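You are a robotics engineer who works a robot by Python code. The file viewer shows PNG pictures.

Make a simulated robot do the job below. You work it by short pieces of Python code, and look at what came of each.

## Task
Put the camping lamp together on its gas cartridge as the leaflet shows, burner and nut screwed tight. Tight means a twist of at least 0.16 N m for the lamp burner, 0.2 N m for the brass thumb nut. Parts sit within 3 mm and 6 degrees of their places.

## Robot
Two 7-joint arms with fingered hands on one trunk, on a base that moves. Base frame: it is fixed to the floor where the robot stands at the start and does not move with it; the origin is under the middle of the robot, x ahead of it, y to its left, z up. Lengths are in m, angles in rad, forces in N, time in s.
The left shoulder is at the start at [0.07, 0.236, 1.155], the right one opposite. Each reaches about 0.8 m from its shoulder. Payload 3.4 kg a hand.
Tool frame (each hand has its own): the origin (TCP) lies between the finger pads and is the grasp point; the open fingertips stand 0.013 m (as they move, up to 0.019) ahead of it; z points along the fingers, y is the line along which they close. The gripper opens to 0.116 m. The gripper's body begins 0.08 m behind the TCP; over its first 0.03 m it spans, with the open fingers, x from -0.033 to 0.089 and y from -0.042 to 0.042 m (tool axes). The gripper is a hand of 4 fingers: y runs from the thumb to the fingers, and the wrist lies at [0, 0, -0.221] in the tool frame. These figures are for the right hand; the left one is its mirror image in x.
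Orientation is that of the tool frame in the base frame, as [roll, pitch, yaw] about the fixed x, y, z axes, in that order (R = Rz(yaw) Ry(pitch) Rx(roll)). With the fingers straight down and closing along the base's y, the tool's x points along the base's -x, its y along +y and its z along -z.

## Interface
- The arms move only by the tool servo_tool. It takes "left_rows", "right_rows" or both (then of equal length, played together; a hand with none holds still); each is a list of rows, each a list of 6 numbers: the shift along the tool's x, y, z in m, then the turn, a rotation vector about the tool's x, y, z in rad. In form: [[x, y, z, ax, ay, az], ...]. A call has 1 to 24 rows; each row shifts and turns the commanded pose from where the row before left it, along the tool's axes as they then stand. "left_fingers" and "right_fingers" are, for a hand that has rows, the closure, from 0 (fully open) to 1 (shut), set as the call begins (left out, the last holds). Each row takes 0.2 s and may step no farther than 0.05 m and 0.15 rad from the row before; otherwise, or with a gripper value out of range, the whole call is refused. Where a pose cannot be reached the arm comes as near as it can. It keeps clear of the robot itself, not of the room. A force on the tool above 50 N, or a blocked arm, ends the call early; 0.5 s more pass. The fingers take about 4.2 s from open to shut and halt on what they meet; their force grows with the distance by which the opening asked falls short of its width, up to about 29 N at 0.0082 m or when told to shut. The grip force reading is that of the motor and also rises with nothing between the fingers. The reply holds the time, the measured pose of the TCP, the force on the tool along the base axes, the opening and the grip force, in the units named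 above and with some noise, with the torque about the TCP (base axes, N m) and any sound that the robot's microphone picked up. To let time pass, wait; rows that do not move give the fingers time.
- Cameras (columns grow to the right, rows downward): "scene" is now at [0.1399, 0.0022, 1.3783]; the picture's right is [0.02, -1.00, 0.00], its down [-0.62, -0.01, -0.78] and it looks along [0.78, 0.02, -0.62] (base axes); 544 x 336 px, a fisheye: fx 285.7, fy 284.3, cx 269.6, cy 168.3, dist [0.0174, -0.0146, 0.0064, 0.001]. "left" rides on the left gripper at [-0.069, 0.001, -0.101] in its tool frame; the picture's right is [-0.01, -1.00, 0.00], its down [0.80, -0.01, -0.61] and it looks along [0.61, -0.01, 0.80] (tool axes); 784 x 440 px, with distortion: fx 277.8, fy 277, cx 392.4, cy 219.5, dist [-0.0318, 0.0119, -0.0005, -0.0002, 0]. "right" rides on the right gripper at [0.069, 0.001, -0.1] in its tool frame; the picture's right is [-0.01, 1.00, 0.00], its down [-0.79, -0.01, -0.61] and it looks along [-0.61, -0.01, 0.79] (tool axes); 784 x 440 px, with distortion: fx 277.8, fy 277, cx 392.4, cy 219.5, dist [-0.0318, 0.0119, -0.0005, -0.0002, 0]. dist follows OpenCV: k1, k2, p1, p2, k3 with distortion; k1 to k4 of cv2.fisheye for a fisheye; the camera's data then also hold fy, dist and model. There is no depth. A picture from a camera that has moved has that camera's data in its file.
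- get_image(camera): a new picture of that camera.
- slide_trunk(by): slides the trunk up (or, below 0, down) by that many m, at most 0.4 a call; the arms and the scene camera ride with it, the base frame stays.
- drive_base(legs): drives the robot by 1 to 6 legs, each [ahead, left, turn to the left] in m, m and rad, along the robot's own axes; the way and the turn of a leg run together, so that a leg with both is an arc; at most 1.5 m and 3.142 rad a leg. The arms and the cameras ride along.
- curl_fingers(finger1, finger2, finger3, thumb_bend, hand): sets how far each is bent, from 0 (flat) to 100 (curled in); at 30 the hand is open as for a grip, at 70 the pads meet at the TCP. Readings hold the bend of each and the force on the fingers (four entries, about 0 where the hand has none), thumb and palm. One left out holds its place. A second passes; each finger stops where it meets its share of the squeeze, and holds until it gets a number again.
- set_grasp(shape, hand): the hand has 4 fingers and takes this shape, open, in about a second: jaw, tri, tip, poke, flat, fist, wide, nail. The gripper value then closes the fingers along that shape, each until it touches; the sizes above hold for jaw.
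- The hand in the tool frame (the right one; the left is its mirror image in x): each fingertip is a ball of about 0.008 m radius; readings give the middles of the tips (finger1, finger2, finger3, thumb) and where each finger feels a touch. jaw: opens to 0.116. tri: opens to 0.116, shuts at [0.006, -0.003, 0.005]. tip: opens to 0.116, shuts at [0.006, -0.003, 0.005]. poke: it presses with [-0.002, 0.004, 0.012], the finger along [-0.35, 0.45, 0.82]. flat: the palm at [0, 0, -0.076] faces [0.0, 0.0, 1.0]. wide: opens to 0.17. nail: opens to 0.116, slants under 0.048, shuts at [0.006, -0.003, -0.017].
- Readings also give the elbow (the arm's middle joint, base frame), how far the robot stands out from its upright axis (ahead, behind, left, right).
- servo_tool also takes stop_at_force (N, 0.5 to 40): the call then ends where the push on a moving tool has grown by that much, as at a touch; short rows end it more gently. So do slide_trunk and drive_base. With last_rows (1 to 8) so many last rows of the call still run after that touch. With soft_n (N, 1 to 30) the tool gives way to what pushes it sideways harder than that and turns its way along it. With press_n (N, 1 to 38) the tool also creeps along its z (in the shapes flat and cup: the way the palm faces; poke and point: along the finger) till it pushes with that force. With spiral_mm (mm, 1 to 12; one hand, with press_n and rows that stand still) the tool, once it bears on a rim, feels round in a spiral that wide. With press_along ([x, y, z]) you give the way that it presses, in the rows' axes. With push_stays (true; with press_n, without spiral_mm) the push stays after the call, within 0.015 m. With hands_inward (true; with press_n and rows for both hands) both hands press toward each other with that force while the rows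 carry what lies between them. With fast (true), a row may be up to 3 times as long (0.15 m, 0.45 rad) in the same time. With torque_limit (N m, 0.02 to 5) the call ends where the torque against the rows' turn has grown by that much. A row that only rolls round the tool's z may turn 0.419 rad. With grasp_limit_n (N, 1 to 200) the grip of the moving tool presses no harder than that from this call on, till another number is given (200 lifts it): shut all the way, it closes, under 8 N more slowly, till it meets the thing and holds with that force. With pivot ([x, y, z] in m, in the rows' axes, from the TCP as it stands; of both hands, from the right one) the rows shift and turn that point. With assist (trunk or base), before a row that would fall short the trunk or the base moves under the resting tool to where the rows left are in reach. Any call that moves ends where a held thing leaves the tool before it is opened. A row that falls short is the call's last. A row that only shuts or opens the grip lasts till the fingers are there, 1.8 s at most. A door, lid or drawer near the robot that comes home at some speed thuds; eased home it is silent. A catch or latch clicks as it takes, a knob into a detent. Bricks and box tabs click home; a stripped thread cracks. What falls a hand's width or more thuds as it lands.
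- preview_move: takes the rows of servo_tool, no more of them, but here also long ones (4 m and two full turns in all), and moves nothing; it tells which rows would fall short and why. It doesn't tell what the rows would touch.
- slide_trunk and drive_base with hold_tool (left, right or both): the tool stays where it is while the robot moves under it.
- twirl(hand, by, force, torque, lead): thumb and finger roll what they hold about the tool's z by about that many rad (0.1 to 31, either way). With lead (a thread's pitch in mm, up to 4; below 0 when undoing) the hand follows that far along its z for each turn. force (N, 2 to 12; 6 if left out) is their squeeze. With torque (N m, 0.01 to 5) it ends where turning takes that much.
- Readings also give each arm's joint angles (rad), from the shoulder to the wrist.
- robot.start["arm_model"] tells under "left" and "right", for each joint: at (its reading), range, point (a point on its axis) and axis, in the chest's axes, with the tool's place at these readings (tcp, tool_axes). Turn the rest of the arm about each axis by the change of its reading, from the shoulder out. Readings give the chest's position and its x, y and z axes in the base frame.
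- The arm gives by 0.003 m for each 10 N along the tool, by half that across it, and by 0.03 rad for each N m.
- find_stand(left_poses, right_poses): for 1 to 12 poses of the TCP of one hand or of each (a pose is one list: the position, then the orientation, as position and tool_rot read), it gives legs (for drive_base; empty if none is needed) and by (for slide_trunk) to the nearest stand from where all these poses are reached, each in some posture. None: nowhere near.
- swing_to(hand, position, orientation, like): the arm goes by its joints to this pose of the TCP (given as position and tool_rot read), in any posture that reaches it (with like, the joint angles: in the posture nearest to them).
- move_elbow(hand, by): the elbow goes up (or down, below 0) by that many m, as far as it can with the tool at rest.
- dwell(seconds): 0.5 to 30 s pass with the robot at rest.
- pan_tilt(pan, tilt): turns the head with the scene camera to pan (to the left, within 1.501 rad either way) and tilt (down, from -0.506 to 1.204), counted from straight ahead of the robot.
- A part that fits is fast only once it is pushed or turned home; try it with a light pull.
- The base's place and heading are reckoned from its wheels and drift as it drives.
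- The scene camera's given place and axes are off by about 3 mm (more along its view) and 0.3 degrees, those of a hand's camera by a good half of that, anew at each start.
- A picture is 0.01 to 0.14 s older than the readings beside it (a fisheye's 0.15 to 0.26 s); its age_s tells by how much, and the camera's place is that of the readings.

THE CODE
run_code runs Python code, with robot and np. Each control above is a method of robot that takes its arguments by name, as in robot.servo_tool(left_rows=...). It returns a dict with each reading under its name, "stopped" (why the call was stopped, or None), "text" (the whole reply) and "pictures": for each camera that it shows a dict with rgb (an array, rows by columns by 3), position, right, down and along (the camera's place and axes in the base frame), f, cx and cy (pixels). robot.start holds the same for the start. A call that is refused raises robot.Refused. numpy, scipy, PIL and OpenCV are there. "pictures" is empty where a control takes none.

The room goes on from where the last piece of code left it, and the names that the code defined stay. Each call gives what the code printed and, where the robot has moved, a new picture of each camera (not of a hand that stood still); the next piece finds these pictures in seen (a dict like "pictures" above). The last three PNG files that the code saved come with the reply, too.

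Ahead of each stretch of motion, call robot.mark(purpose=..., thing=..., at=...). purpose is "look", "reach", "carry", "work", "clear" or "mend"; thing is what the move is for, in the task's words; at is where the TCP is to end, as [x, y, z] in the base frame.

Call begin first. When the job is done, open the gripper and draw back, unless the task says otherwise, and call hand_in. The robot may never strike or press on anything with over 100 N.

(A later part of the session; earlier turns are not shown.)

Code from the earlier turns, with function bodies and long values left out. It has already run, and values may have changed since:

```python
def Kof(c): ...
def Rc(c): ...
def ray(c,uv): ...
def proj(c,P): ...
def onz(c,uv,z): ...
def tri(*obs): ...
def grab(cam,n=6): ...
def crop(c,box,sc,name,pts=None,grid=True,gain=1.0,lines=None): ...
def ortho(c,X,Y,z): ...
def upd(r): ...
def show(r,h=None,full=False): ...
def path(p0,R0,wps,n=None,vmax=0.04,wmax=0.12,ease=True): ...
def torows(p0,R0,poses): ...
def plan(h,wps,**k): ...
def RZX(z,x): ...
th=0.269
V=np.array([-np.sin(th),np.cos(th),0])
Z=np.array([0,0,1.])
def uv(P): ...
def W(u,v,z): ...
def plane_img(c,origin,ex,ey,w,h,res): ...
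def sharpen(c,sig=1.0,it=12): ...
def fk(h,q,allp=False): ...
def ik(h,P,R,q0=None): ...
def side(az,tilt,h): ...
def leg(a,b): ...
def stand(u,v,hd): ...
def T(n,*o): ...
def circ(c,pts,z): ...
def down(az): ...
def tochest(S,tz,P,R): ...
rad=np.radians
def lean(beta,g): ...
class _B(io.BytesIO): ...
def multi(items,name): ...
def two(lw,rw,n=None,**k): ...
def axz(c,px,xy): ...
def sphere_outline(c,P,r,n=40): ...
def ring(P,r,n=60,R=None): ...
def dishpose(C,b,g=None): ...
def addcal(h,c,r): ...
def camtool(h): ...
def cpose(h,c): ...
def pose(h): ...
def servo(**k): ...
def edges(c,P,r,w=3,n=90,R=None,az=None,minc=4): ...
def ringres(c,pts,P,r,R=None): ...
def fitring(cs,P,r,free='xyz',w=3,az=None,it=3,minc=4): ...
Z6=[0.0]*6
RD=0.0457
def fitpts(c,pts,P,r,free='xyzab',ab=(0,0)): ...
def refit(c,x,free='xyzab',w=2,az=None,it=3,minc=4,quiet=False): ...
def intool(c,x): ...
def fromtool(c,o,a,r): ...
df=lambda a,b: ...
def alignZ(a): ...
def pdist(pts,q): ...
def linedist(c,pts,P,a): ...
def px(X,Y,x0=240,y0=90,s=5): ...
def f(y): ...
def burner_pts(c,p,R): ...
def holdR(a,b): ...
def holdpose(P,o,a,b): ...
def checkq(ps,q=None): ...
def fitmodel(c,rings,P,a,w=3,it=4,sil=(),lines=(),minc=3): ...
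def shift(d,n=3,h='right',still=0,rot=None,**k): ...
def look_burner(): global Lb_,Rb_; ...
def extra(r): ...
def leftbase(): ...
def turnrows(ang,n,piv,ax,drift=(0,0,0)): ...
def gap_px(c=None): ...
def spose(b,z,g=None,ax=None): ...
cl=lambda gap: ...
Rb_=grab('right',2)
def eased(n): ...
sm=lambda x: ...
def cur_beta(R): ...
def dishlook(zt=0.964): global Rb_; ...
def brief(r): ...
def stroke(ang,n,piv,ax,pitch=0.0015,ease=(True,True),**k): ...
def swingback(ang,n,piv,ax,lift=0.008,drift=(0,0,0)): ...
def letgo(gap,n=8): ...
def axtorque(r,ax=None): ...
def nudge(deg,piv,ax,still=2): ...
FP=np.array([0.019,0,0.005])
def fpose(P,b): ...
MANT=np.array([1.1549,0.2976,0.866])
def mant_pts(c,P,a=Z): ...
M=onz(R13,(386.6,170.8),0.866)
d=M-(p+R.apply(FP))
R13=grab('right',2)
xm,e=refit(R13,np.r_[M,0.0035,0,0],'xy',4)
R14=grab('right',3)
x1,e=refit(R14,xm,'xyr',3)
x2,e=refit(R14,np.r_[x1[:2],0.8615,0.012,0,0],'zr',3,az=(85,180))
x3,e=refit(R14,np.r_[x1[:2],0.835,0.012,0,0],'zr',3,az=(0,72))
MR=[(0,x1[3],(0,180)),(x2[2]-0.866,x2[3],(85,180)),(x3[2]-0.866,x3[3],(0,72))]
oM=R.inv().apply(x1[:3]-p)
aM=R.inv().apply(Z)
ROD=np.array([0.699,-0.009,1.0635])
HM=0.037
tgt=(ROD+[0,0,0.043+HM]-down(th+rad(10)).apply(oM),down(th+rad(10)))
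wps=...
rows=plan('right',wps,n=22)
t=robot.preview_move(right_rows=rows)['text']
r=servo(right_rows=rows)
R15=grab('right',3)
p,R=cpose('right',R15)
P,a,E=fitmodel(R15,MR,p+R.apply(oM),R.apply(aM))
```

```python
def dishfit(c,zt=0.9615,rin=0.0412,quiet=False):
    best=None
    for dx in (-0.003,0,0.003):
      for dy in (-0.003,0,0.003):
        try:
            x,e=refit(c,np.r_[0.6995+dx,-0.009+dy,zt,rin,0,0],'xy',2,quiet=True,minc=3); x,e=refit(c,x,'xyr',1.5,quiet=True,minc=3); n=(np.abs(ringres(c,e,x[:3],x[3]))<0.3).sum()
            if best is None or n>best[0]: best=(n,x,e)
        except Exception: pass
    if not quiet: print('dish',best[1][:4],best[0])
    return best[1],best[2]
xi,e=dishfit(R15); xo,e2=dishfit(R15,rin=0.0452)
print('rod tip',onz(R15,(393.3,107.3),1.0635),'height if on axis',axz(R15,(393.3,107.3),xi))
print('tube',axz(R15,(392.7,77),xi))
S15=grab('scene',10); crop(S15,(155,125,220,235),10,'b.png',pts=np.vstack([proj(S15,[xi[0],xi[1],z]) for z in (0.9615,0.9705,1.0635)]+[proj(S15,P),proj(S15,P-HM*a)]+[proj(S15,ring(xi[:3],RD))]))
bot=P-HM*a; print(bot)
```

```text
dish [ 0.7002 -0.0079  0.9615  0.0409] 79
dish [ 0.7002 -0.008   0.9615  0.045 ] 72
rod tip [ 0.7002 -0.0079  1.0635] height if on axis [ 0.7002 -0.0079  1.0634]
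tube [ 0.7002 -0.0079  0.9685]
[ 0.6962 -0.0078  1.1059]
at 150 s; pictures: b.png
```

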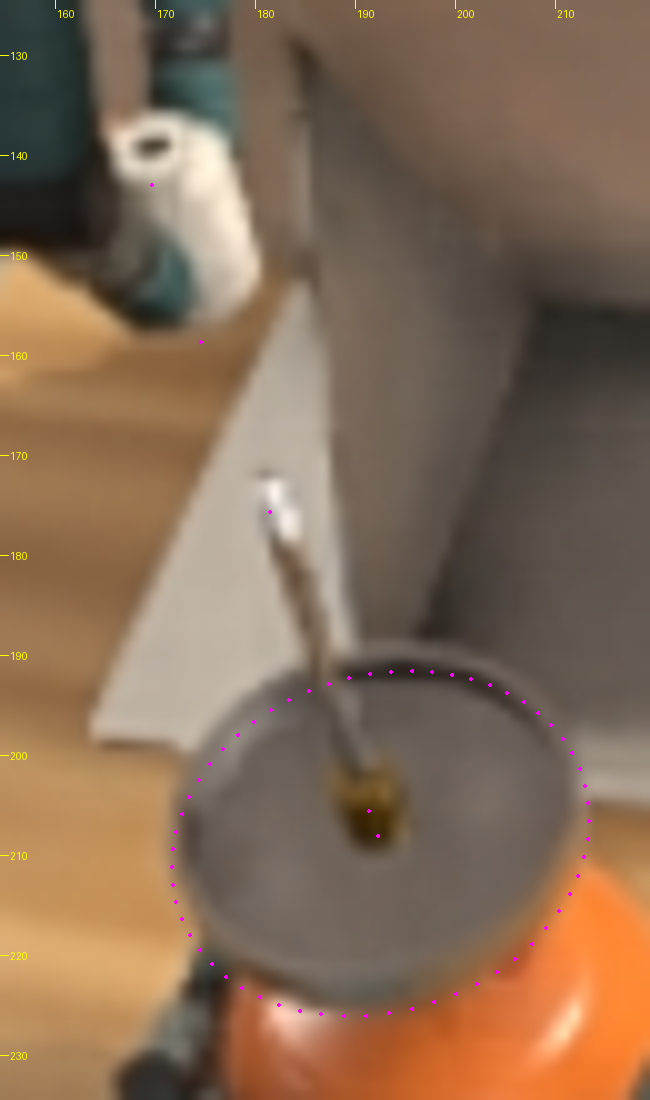

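```python
def mantlook():
    global Rb_,P,a,xi
    Rb_=grab('right',3); p,R=cpose('right',Rb_)
    P,a,E=fitmodel(Rb_,MR,p+R.apply(oM),R.apply(aM)); xi,e=dishfit(Rb_,rin=0.0409); bot=P-HM*a
    d=np.r_[xi[:2],1.0635]-bot; print('in hand',R.inv().apply(P-p),'rod tip - mantle bottom',d)
    S=grab('scene',8)
    multi([(Rb_,(320,30,470,210),5,dict(pts=np.vstack([e]+[k for k in E if len(k)]))),(S,(155,135,220,225),10)],'a.png'); return d
r=shift([0.0025,0,-0.038],6); d=mantlook()
```

```text
model [ 0.6989 -0.0046  1.1046] tilt [ 0.24 -0.55] [90, 39, 36] med 0.10
dish [ 0.6997 -0.0086  0.9615  0.0409] 74
in hand [ 0.0192 -0.     -0.0105] rod tip - mantle bottom [ 0.001  -0.0043 -0.0041]
at 152 s; pictures: scene, right, a.png
```

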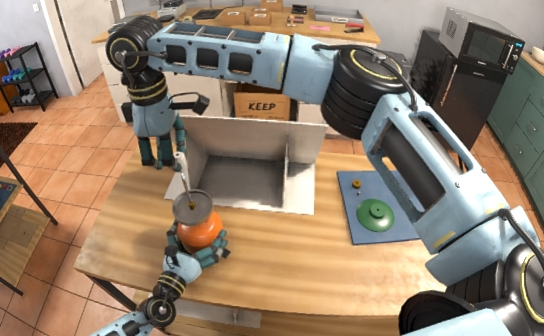

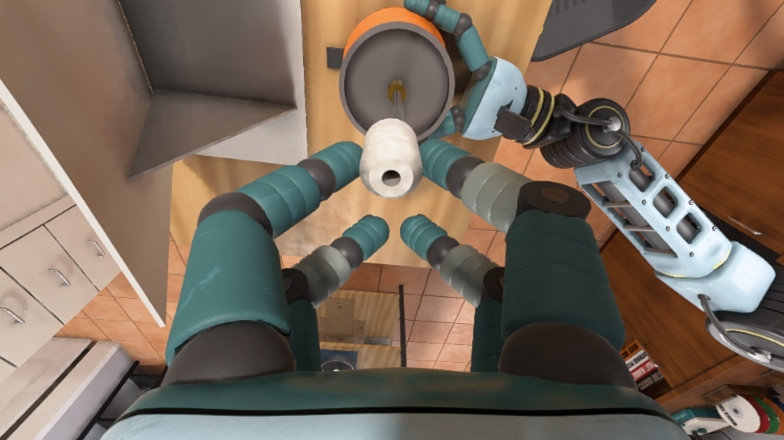

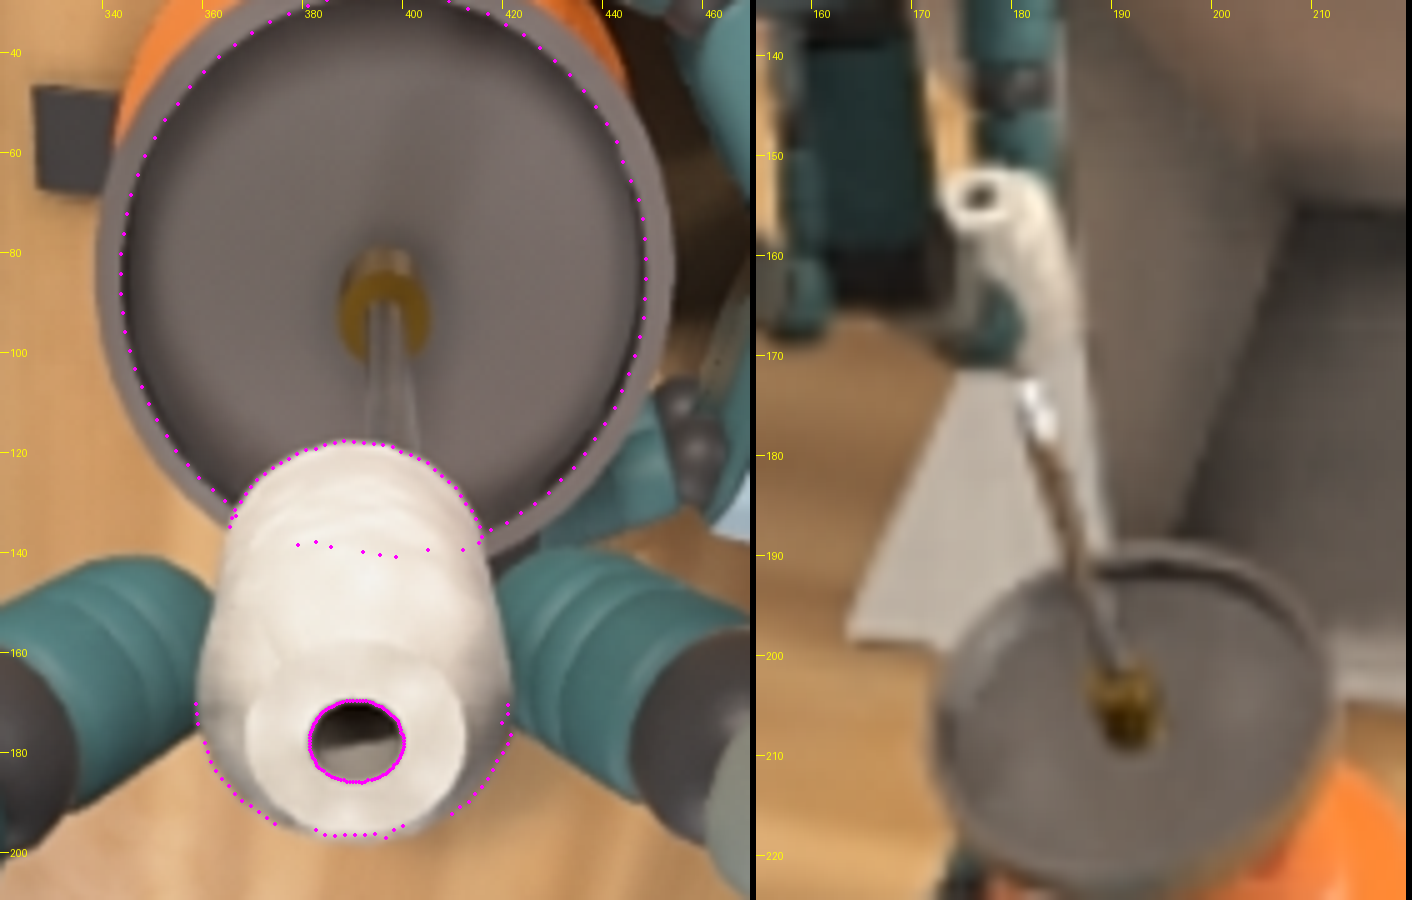

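```python
r=shift([d[0]*0.9,d[1]*0.9,-0.0012],2,still=1); d=mantlook()
if np.linalg.norm(d[:2])>0.0008:
    r=shift([d[0]*0.8,d[1]*0.8,-0.0007],1,still=2); d=mantlook()
```

```text
model [ 0.7    -0.0084  1.1063] tilt [ 0.25 -0.51] [90, 39, 36] med 0.10
dish [ 0.6998 -0.0088  0.9615  0.0413] 74
in hand [ 0.0192 -0.     -0.0105] rod tip - mantle bottom [-0.     -0.0007 -0.0058]
at 152 s; pictures: scene, right, a.png
```

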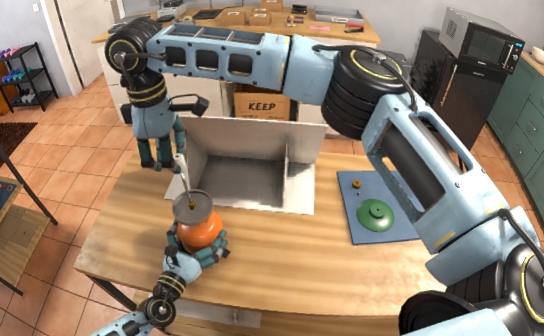

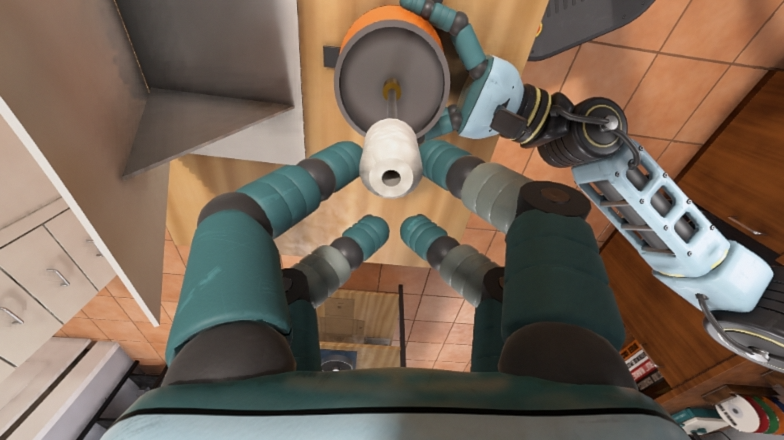

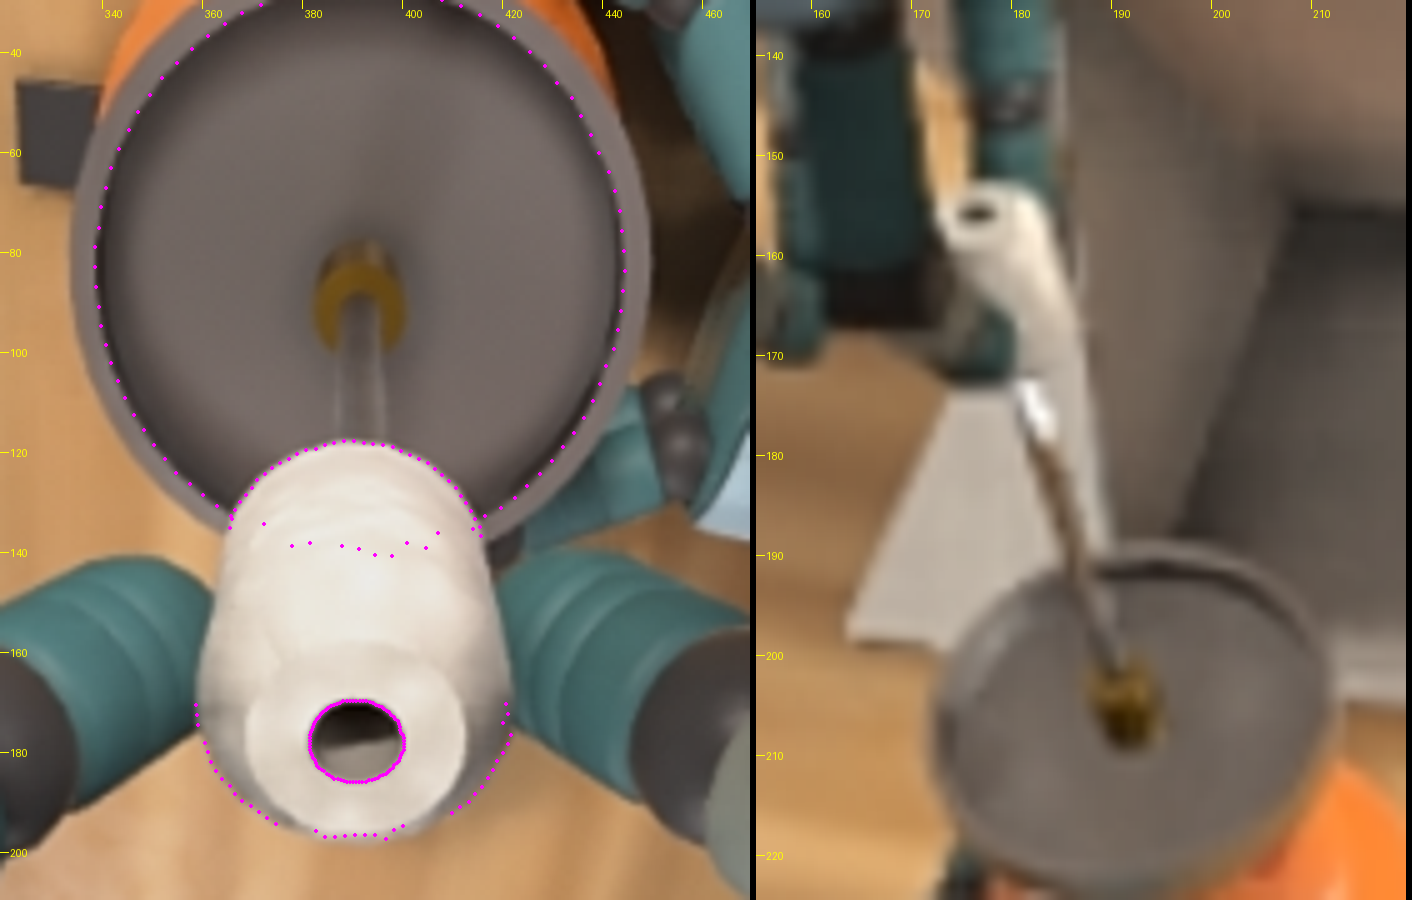

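```python
r=shift([d[0]*0.8,d[1]*1.0,-0.004],2,still=0); d=mantlook()
```

```text
model [ 0.6988 -0.0112  1.1009] tilt [ 0.23 -0.44] [90, 39, 36] med 0.10
dish [ 0.6999 -0.0092  0.9615  0.041 ] 75
in hand [ 0.0192 -0.     -0.0105] rod tip - mantle bottom [ 0.0012  0.0017 -0.0005]
at 153 s; pictures: scene, right, a.png
```

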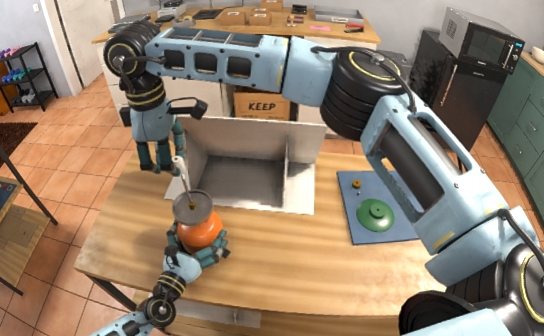

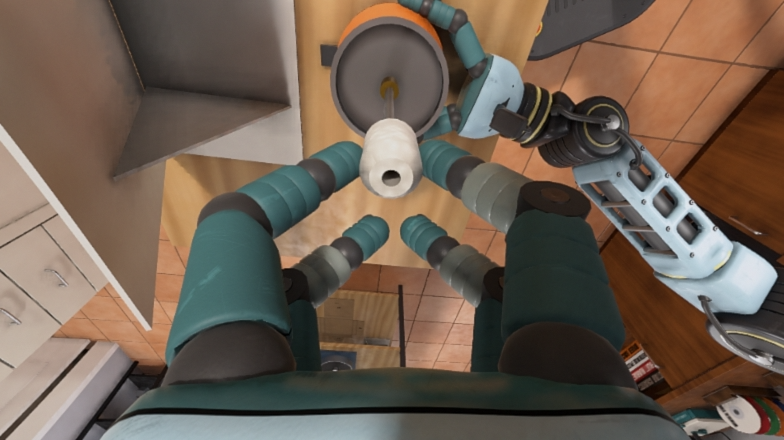

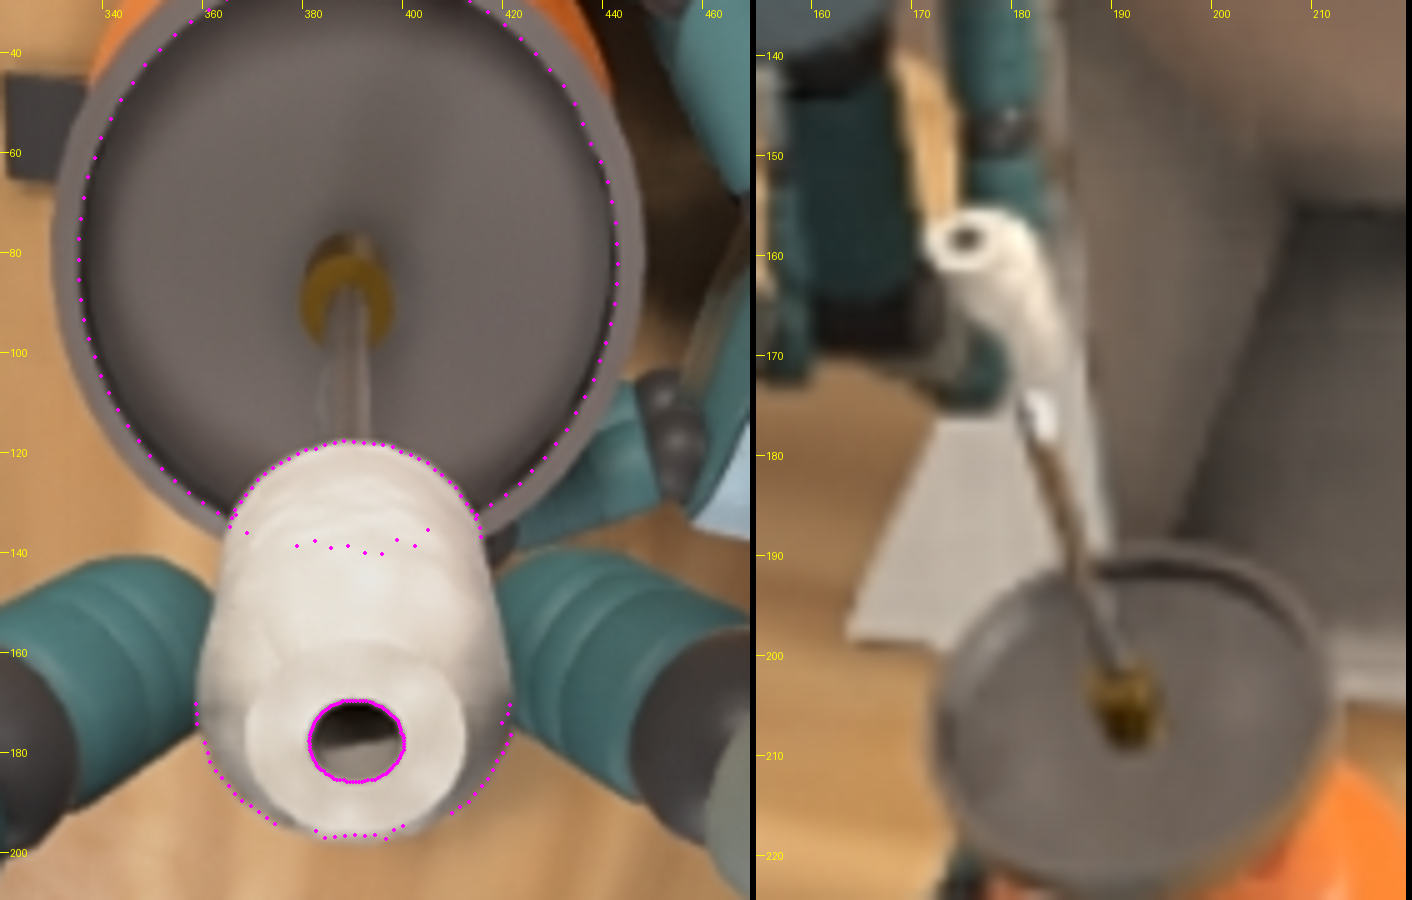

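```python
r=shift([d[0]*0.55,d[1]*0.55,0],1,still=3); d=mantlook()
```

```text
model [ 0.6996 -0.0099  1.1001] tilt [ 0.35 -0.47] [90, 39, 36] med 0.10
dish [ 0.6994 -0.0086  0.9615  0.0409] 72
in hand [ 0.0192 -0.     -0.0105] rod tip - mantle bottom [0.0001 0.001  0.0004]
at 154 s; pictures: scene, a.png
```

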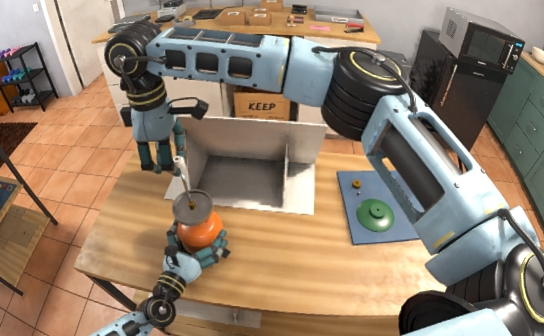

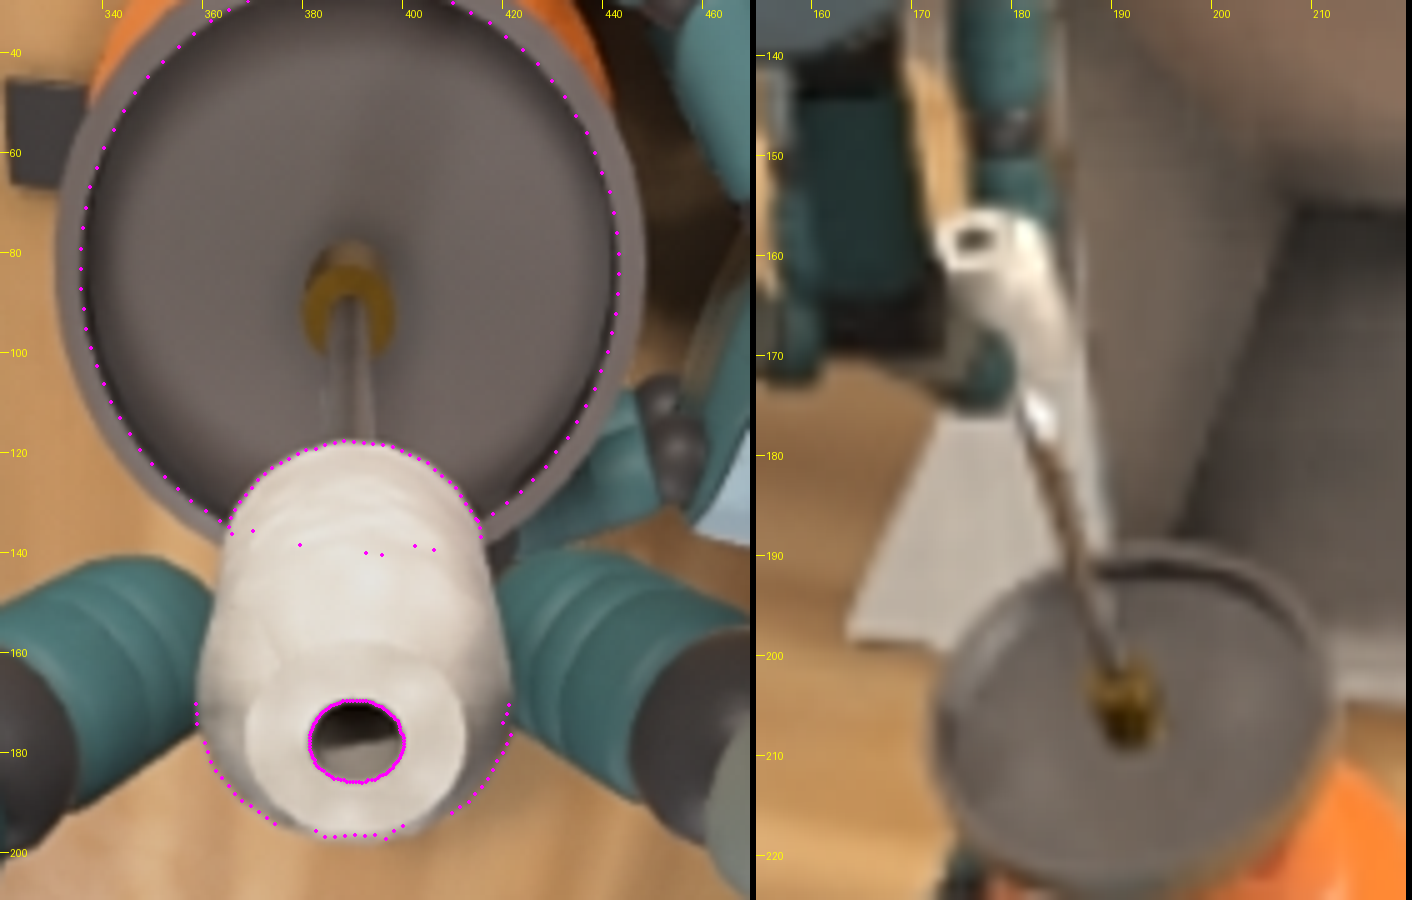

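```python
p,R=pose('right')
ps=[(p+[0.0001,0.0006,-0.0005],R)]+[(p+[0.0001,0.0006,-0.0005-0.0011*i],R) for i in range(1,6)]
r=servo(right_rows=torows(p,R,ps)+[Z6]*2); brief(r); d=mantlook()
```

```text
t 156.0 None | R F [-0.09, -0.48, 0.08] T [0.0, -0.02, 0.02] ff [2.4, 0.1, 0.1, 0.1, 2.5] | L F [0.86, 0.86, -0.13] T [0.13, 0.0, -0.03] q [1.702, 0.178, -1.51, 1.22, -1.477, 1.693, 1.447] []
model [ 0.7015 -0.0091  1.0957] tilt [ 0.3  -0.47] [90, 40, 36] med 0.10
dish [ 0.7012 -0.0092  0.9615  0.0411] 74
in hand [ 0.0192  0.     -0.0105] rod tip - mantle bottom [-0.0002 -0.0003  0.0048]
at 156 s; pictures: scene, right, a.png
```

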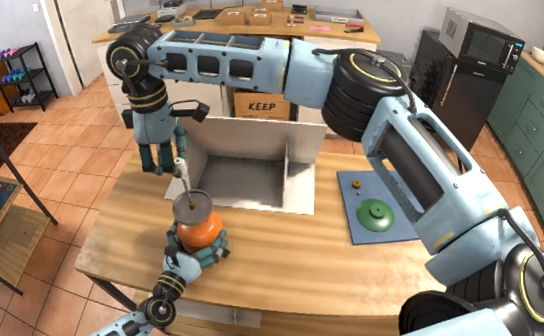

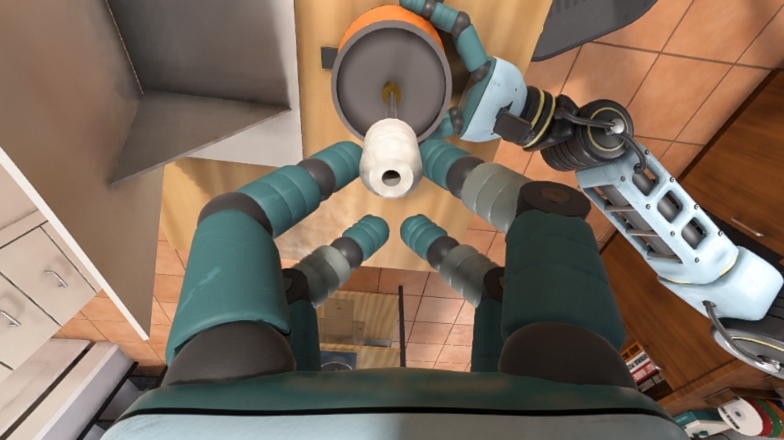

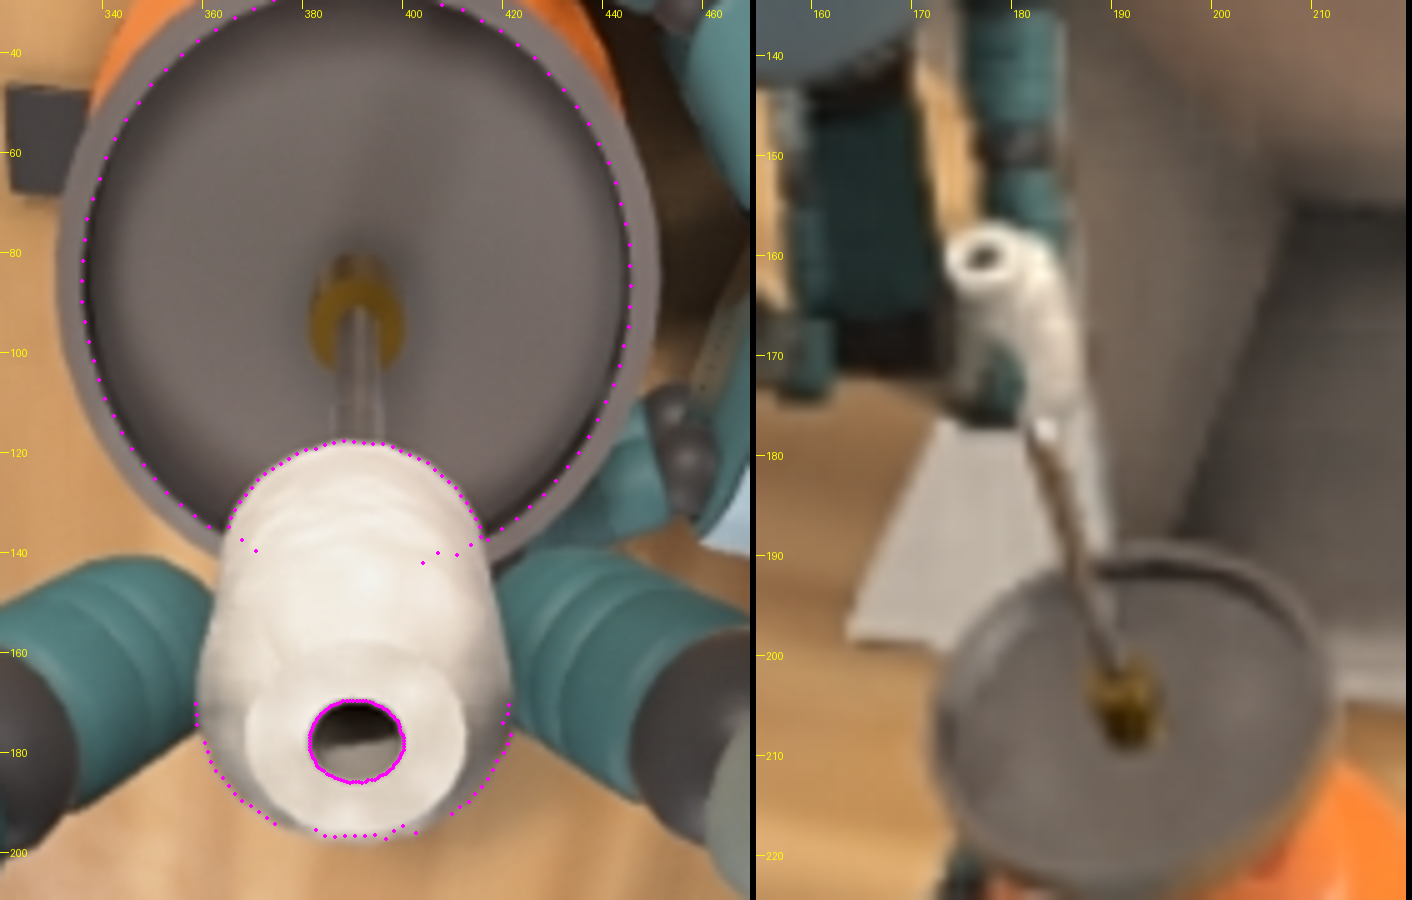

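```python
r=shift([0,0,-0.045],9,still=0,stop_at_force=3); brief(r); d=mantlook()
```

```text
t 158.5 None | R F [-1.3, 0.7, 1.3] T [0.03, -0.02, 0.06] ff [2.2, 0.1, 0.0, 0.0, 3.0] | L F [2.1, 0.7, -0.7] T [0.09, 0.07, -0.05] q [1.632, 0.194, -1.553, 1.258, -1.522, 1.618, 1.461] []
model [ 0.6993 -0.0093  1.0493] tilt [-1.9  -0.51] [71, 40, 36] med 0.29
dish [ 0.7002 -0.0087  0.9615  0.0409] 61
in hand [ 0.0177 -0.0005 -0.0098] rod tip - mantle bottom [-0.0004  0.0003  0.0512]
at 158 s; pictures: scene, right, a.png
```

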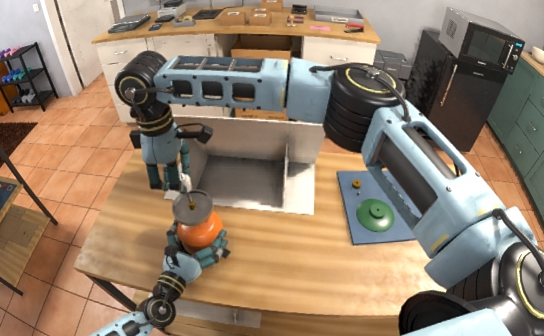

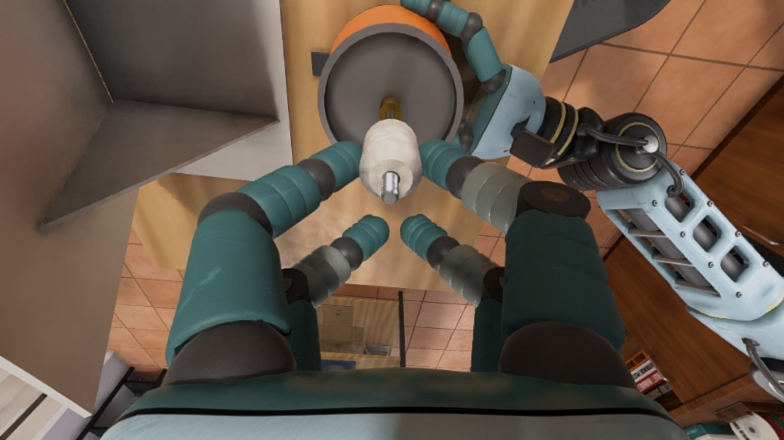

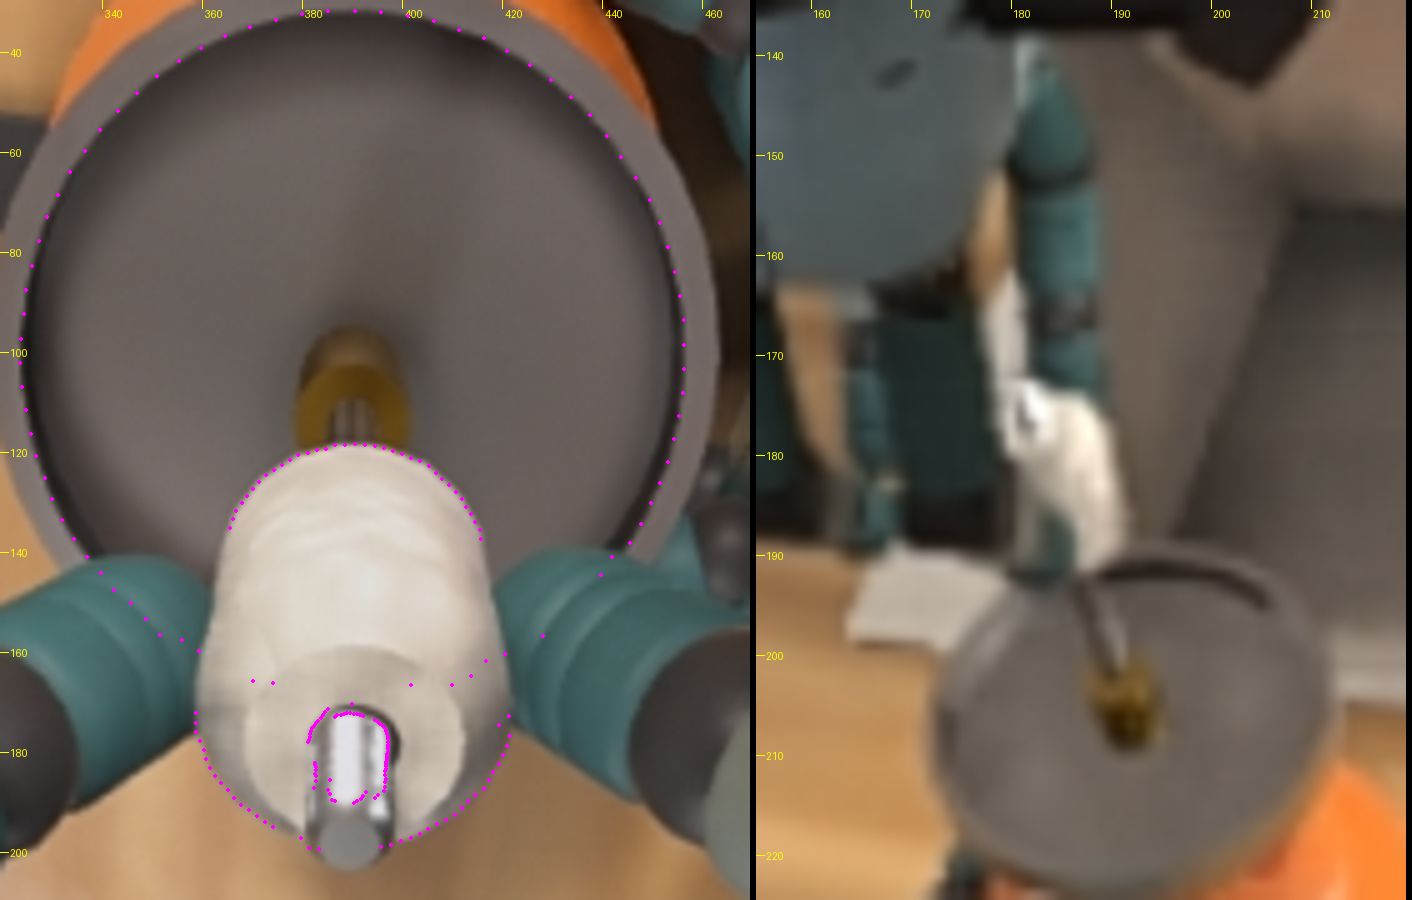

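```python
p,R=pose('right')
zs=[0.004,0.009,0.014,0.019,0.024,0.029,0.034,0.038,0.040,0.0415,0.043,0.044,0.045,0.046,0.047]
ps=[(p+[-0.0007,0.0003,-z],R) for z in zs]
r=servo(right_rows=torows(p,R,ps),stop_at_force=2.5); brief(r); print(r['right_finger forces'])
Rb_=grab('right',3); p,R=cpose('right',Rb_); print('mantle bottom',p+R.apply(oM)-HM*Z)
S=grab('scene',8); multi([(Rb_,(290,50,490,370),3),(S,(155,145,220,235),10)],'a.png')
```

```text
t 161.8 stopped in row 14 (right hand): the force on the tool changed by as much as was asked; the commanded pose now lies on the row's line, as far along as the tool got | R F [0.6, -0.2, 0.4] T [0.04, 0.02, 0.0] ff [3.0, 0.1, 0.0, 0.1, 2.6] | L F [0.2, 1.4, 0.6] T [0.07, 0.08, -0.07] q [1.566, 0.192, -1.593, 1.257, -1.569, 1.546, 1.459] []
[3.0, 0.1, 0.0, 0.1, 2.6, 0.1]
mantle bottom [ 0.6998 -0.0088  0.9723]
at 162 s; pictures: scene, right, a.png
```

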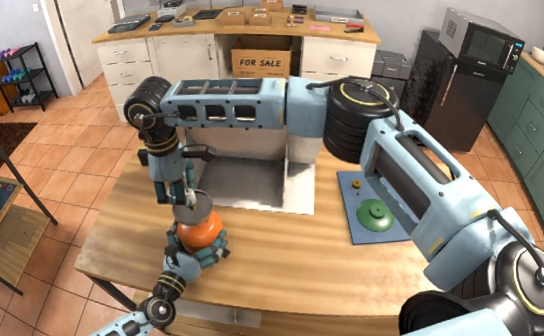

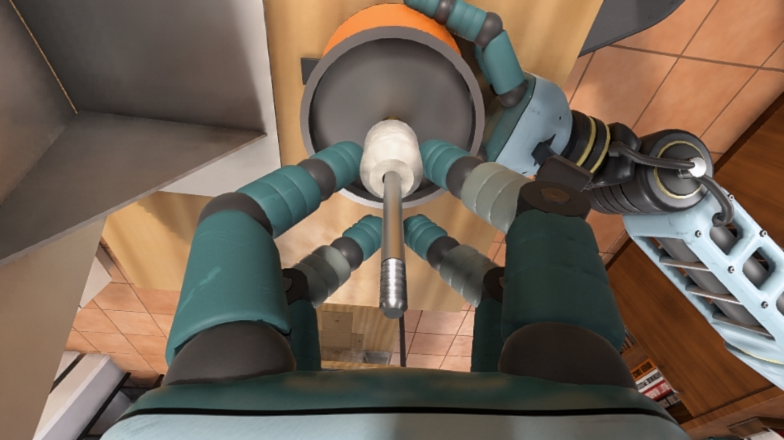

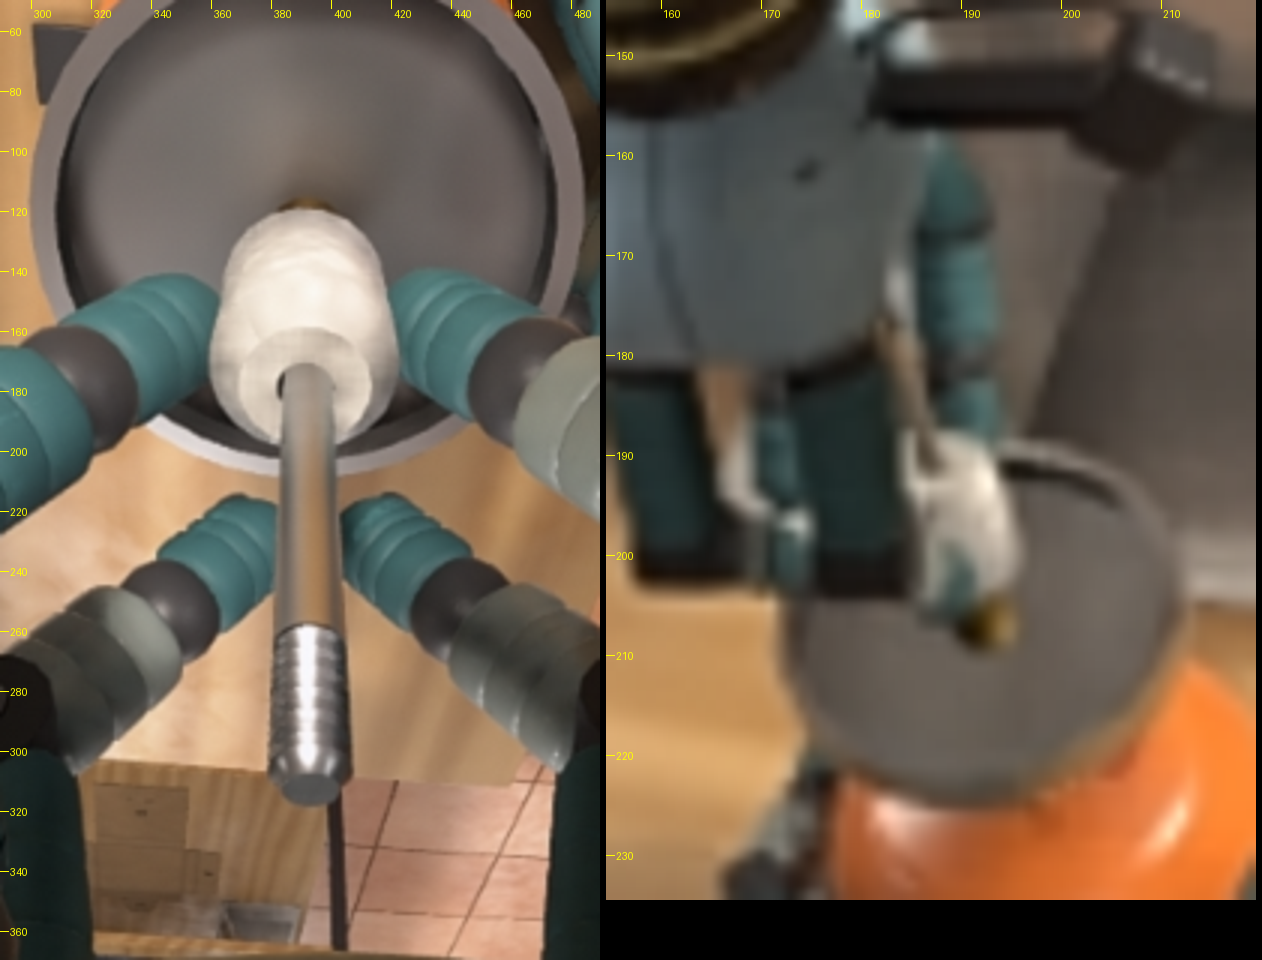

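```python
robot.mark(purpose="clear",thing="mantle",at=W(0.43,0.165,1.02).tolist())
r=letgo(0.06,7)
R16=grab('right',3); p,R=cpose('right',R16); xi,e=dishfit(R16,rin=0.041)
x2,e2=refit(R16,np.r_[xi[:2],1.007,0.008,0,0],'xyz',4,az=(0,130))
S=grab('scene',8); multi([(R16,(290,50,490,340),4,dict(pts=np.vstack([e,e2]))),(S,(155,145,220,235),8)],'a.png')
x2b,_=refit(R14,np.r_[x1[:3],0.008,0,0],'r',3)
```

```text
open 164.2 0.0595 [0.1, 0.1, 0.1, 0.1, 0.0, 0.0] [-0.13, -0.03, 0.38] [-0.01, 0.01, 0.0]
dish [ 0.699  -0.0096  0.9615  0.0416] 76
ring [ 0.6998 -0.0088  1.0102] r 0.0080 tilt [0. 0.] n 64 med 0.11
ring [1.1565 0.296  0.866 ] r 0.0081 tilt [0. 0.] n 71 med 0.11
at 164 s; pictures: scene, right, a.png
```

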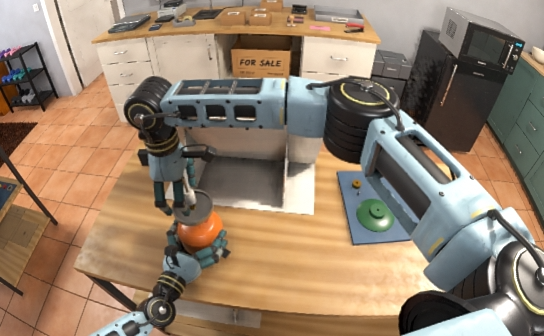

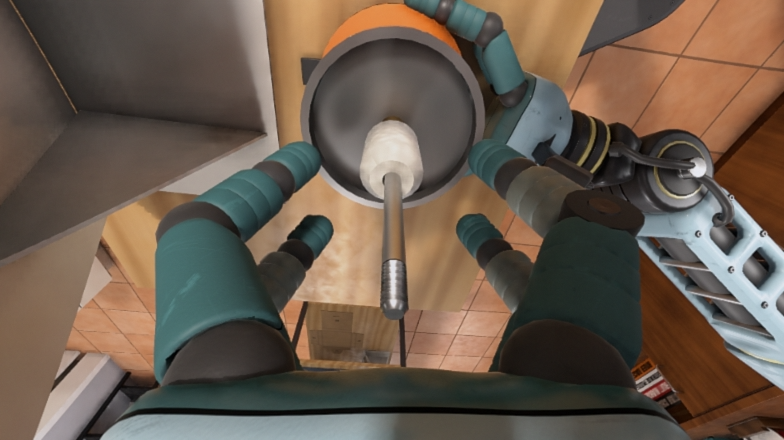

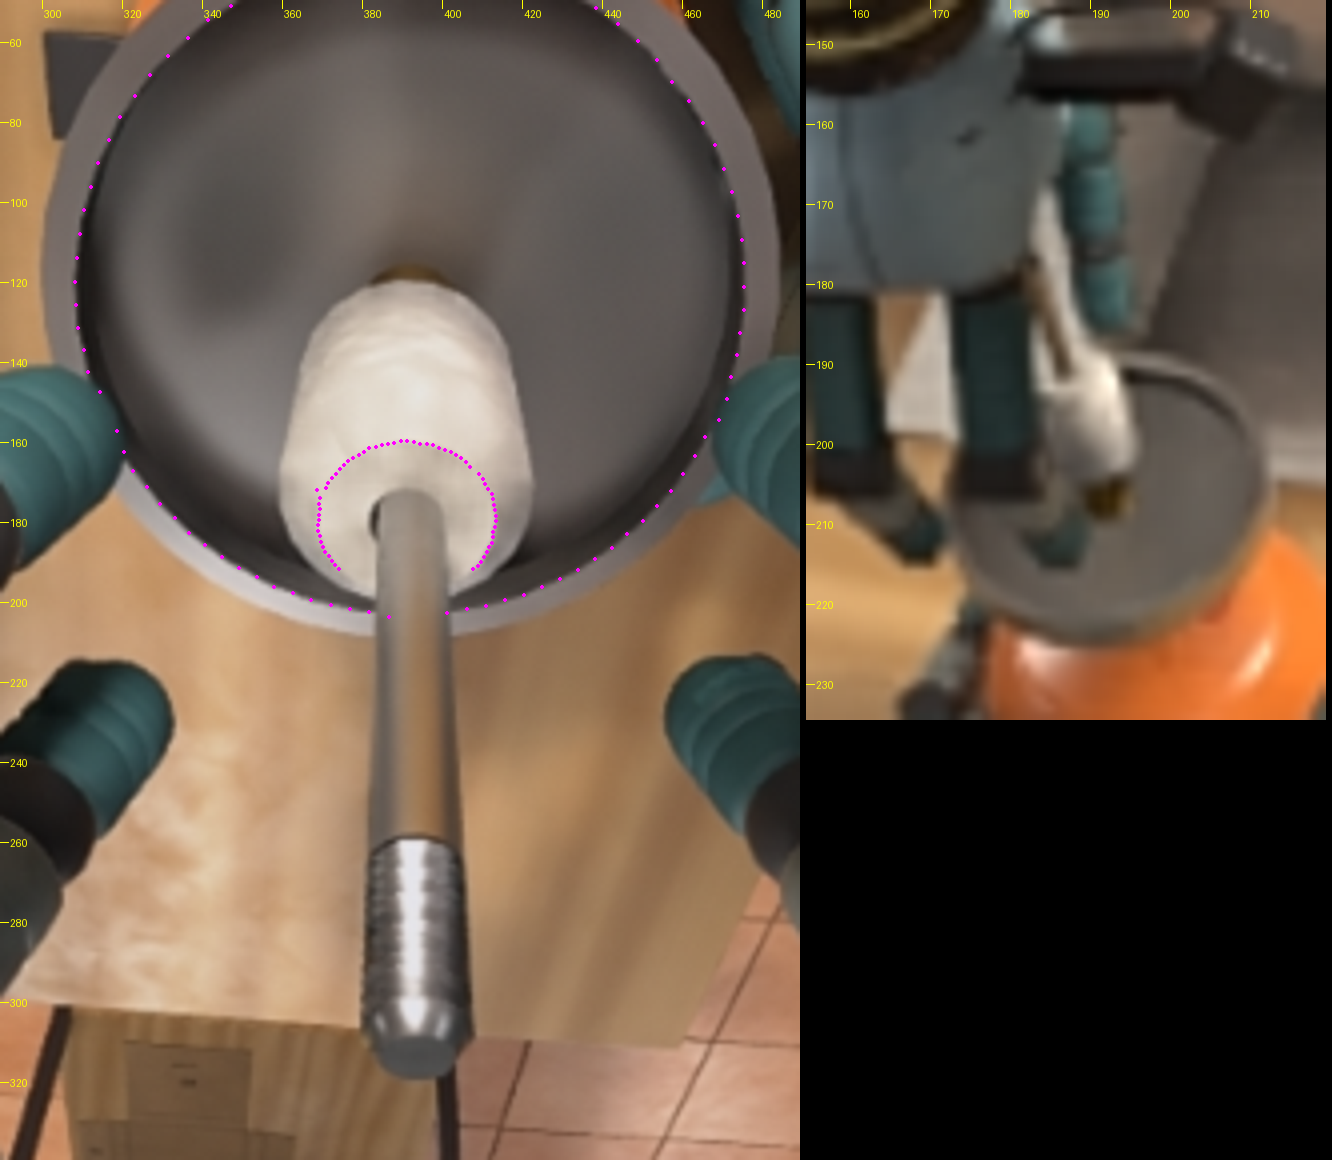

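```python
GL=np.array([1.200,0.399,0]); p,R=pose('right'); e=np.array([np.cos(th+rad(10)),np.sin(th+rad(10)),0]); Rg=down(th+rad(10))
wps=[(p+0.07*e+[0,0,0.012],R),(W(0.64,0.19,1.02),R),(GL+[0,0,0.975],Rg)]
rows=plan('right',wps,n=20)
t=robot.preview_move(right_rows=rows+[[0,0,0.04,0,0,0]]*2)['text']; print(t); assert t.startswith('every'),t
robot.mark(purpose="reach",thing="glass",at=[1.2,0.399,0.897])
r=servo(right_rows=rows,right_fingers=cl(0.10)); brief(r)
R17=grab('right',4); S17=grab('scene',10)
multi([(R17,(295,30,495,240),5),(S17,(165,160,225,235),10,dict(pts=np.vstack([proj(S17,ring([0.7,-0.0085,z],0.008,16))+[-0.3,-2.8] for z in (0.9695,1.007)])))],'a.png')
```

```text
every row is in reach
right fingertips at the last pose, as now bent (base frame): [[1.234, 0.375, 0.888], [1.199, 0.358, 0.888], [1.167, 0.427, 0.888], [1.2, 0.443, 0.888]]
t 168.8 None | R F [-1.3, 1.1, 0.6] T [-0.01, 0.01, -0.02] ff [0.0, 0.0, 0.1, 0.1, 0.0] | L F [-0.9, -0.2, 0.4] T [0.09, 0.02, 0.06] q [1.515, 1.325, -1.632, 0.822, -1.501, 1.475, -0.119] []
at 169 s; pictures: scene, right, a.png
```

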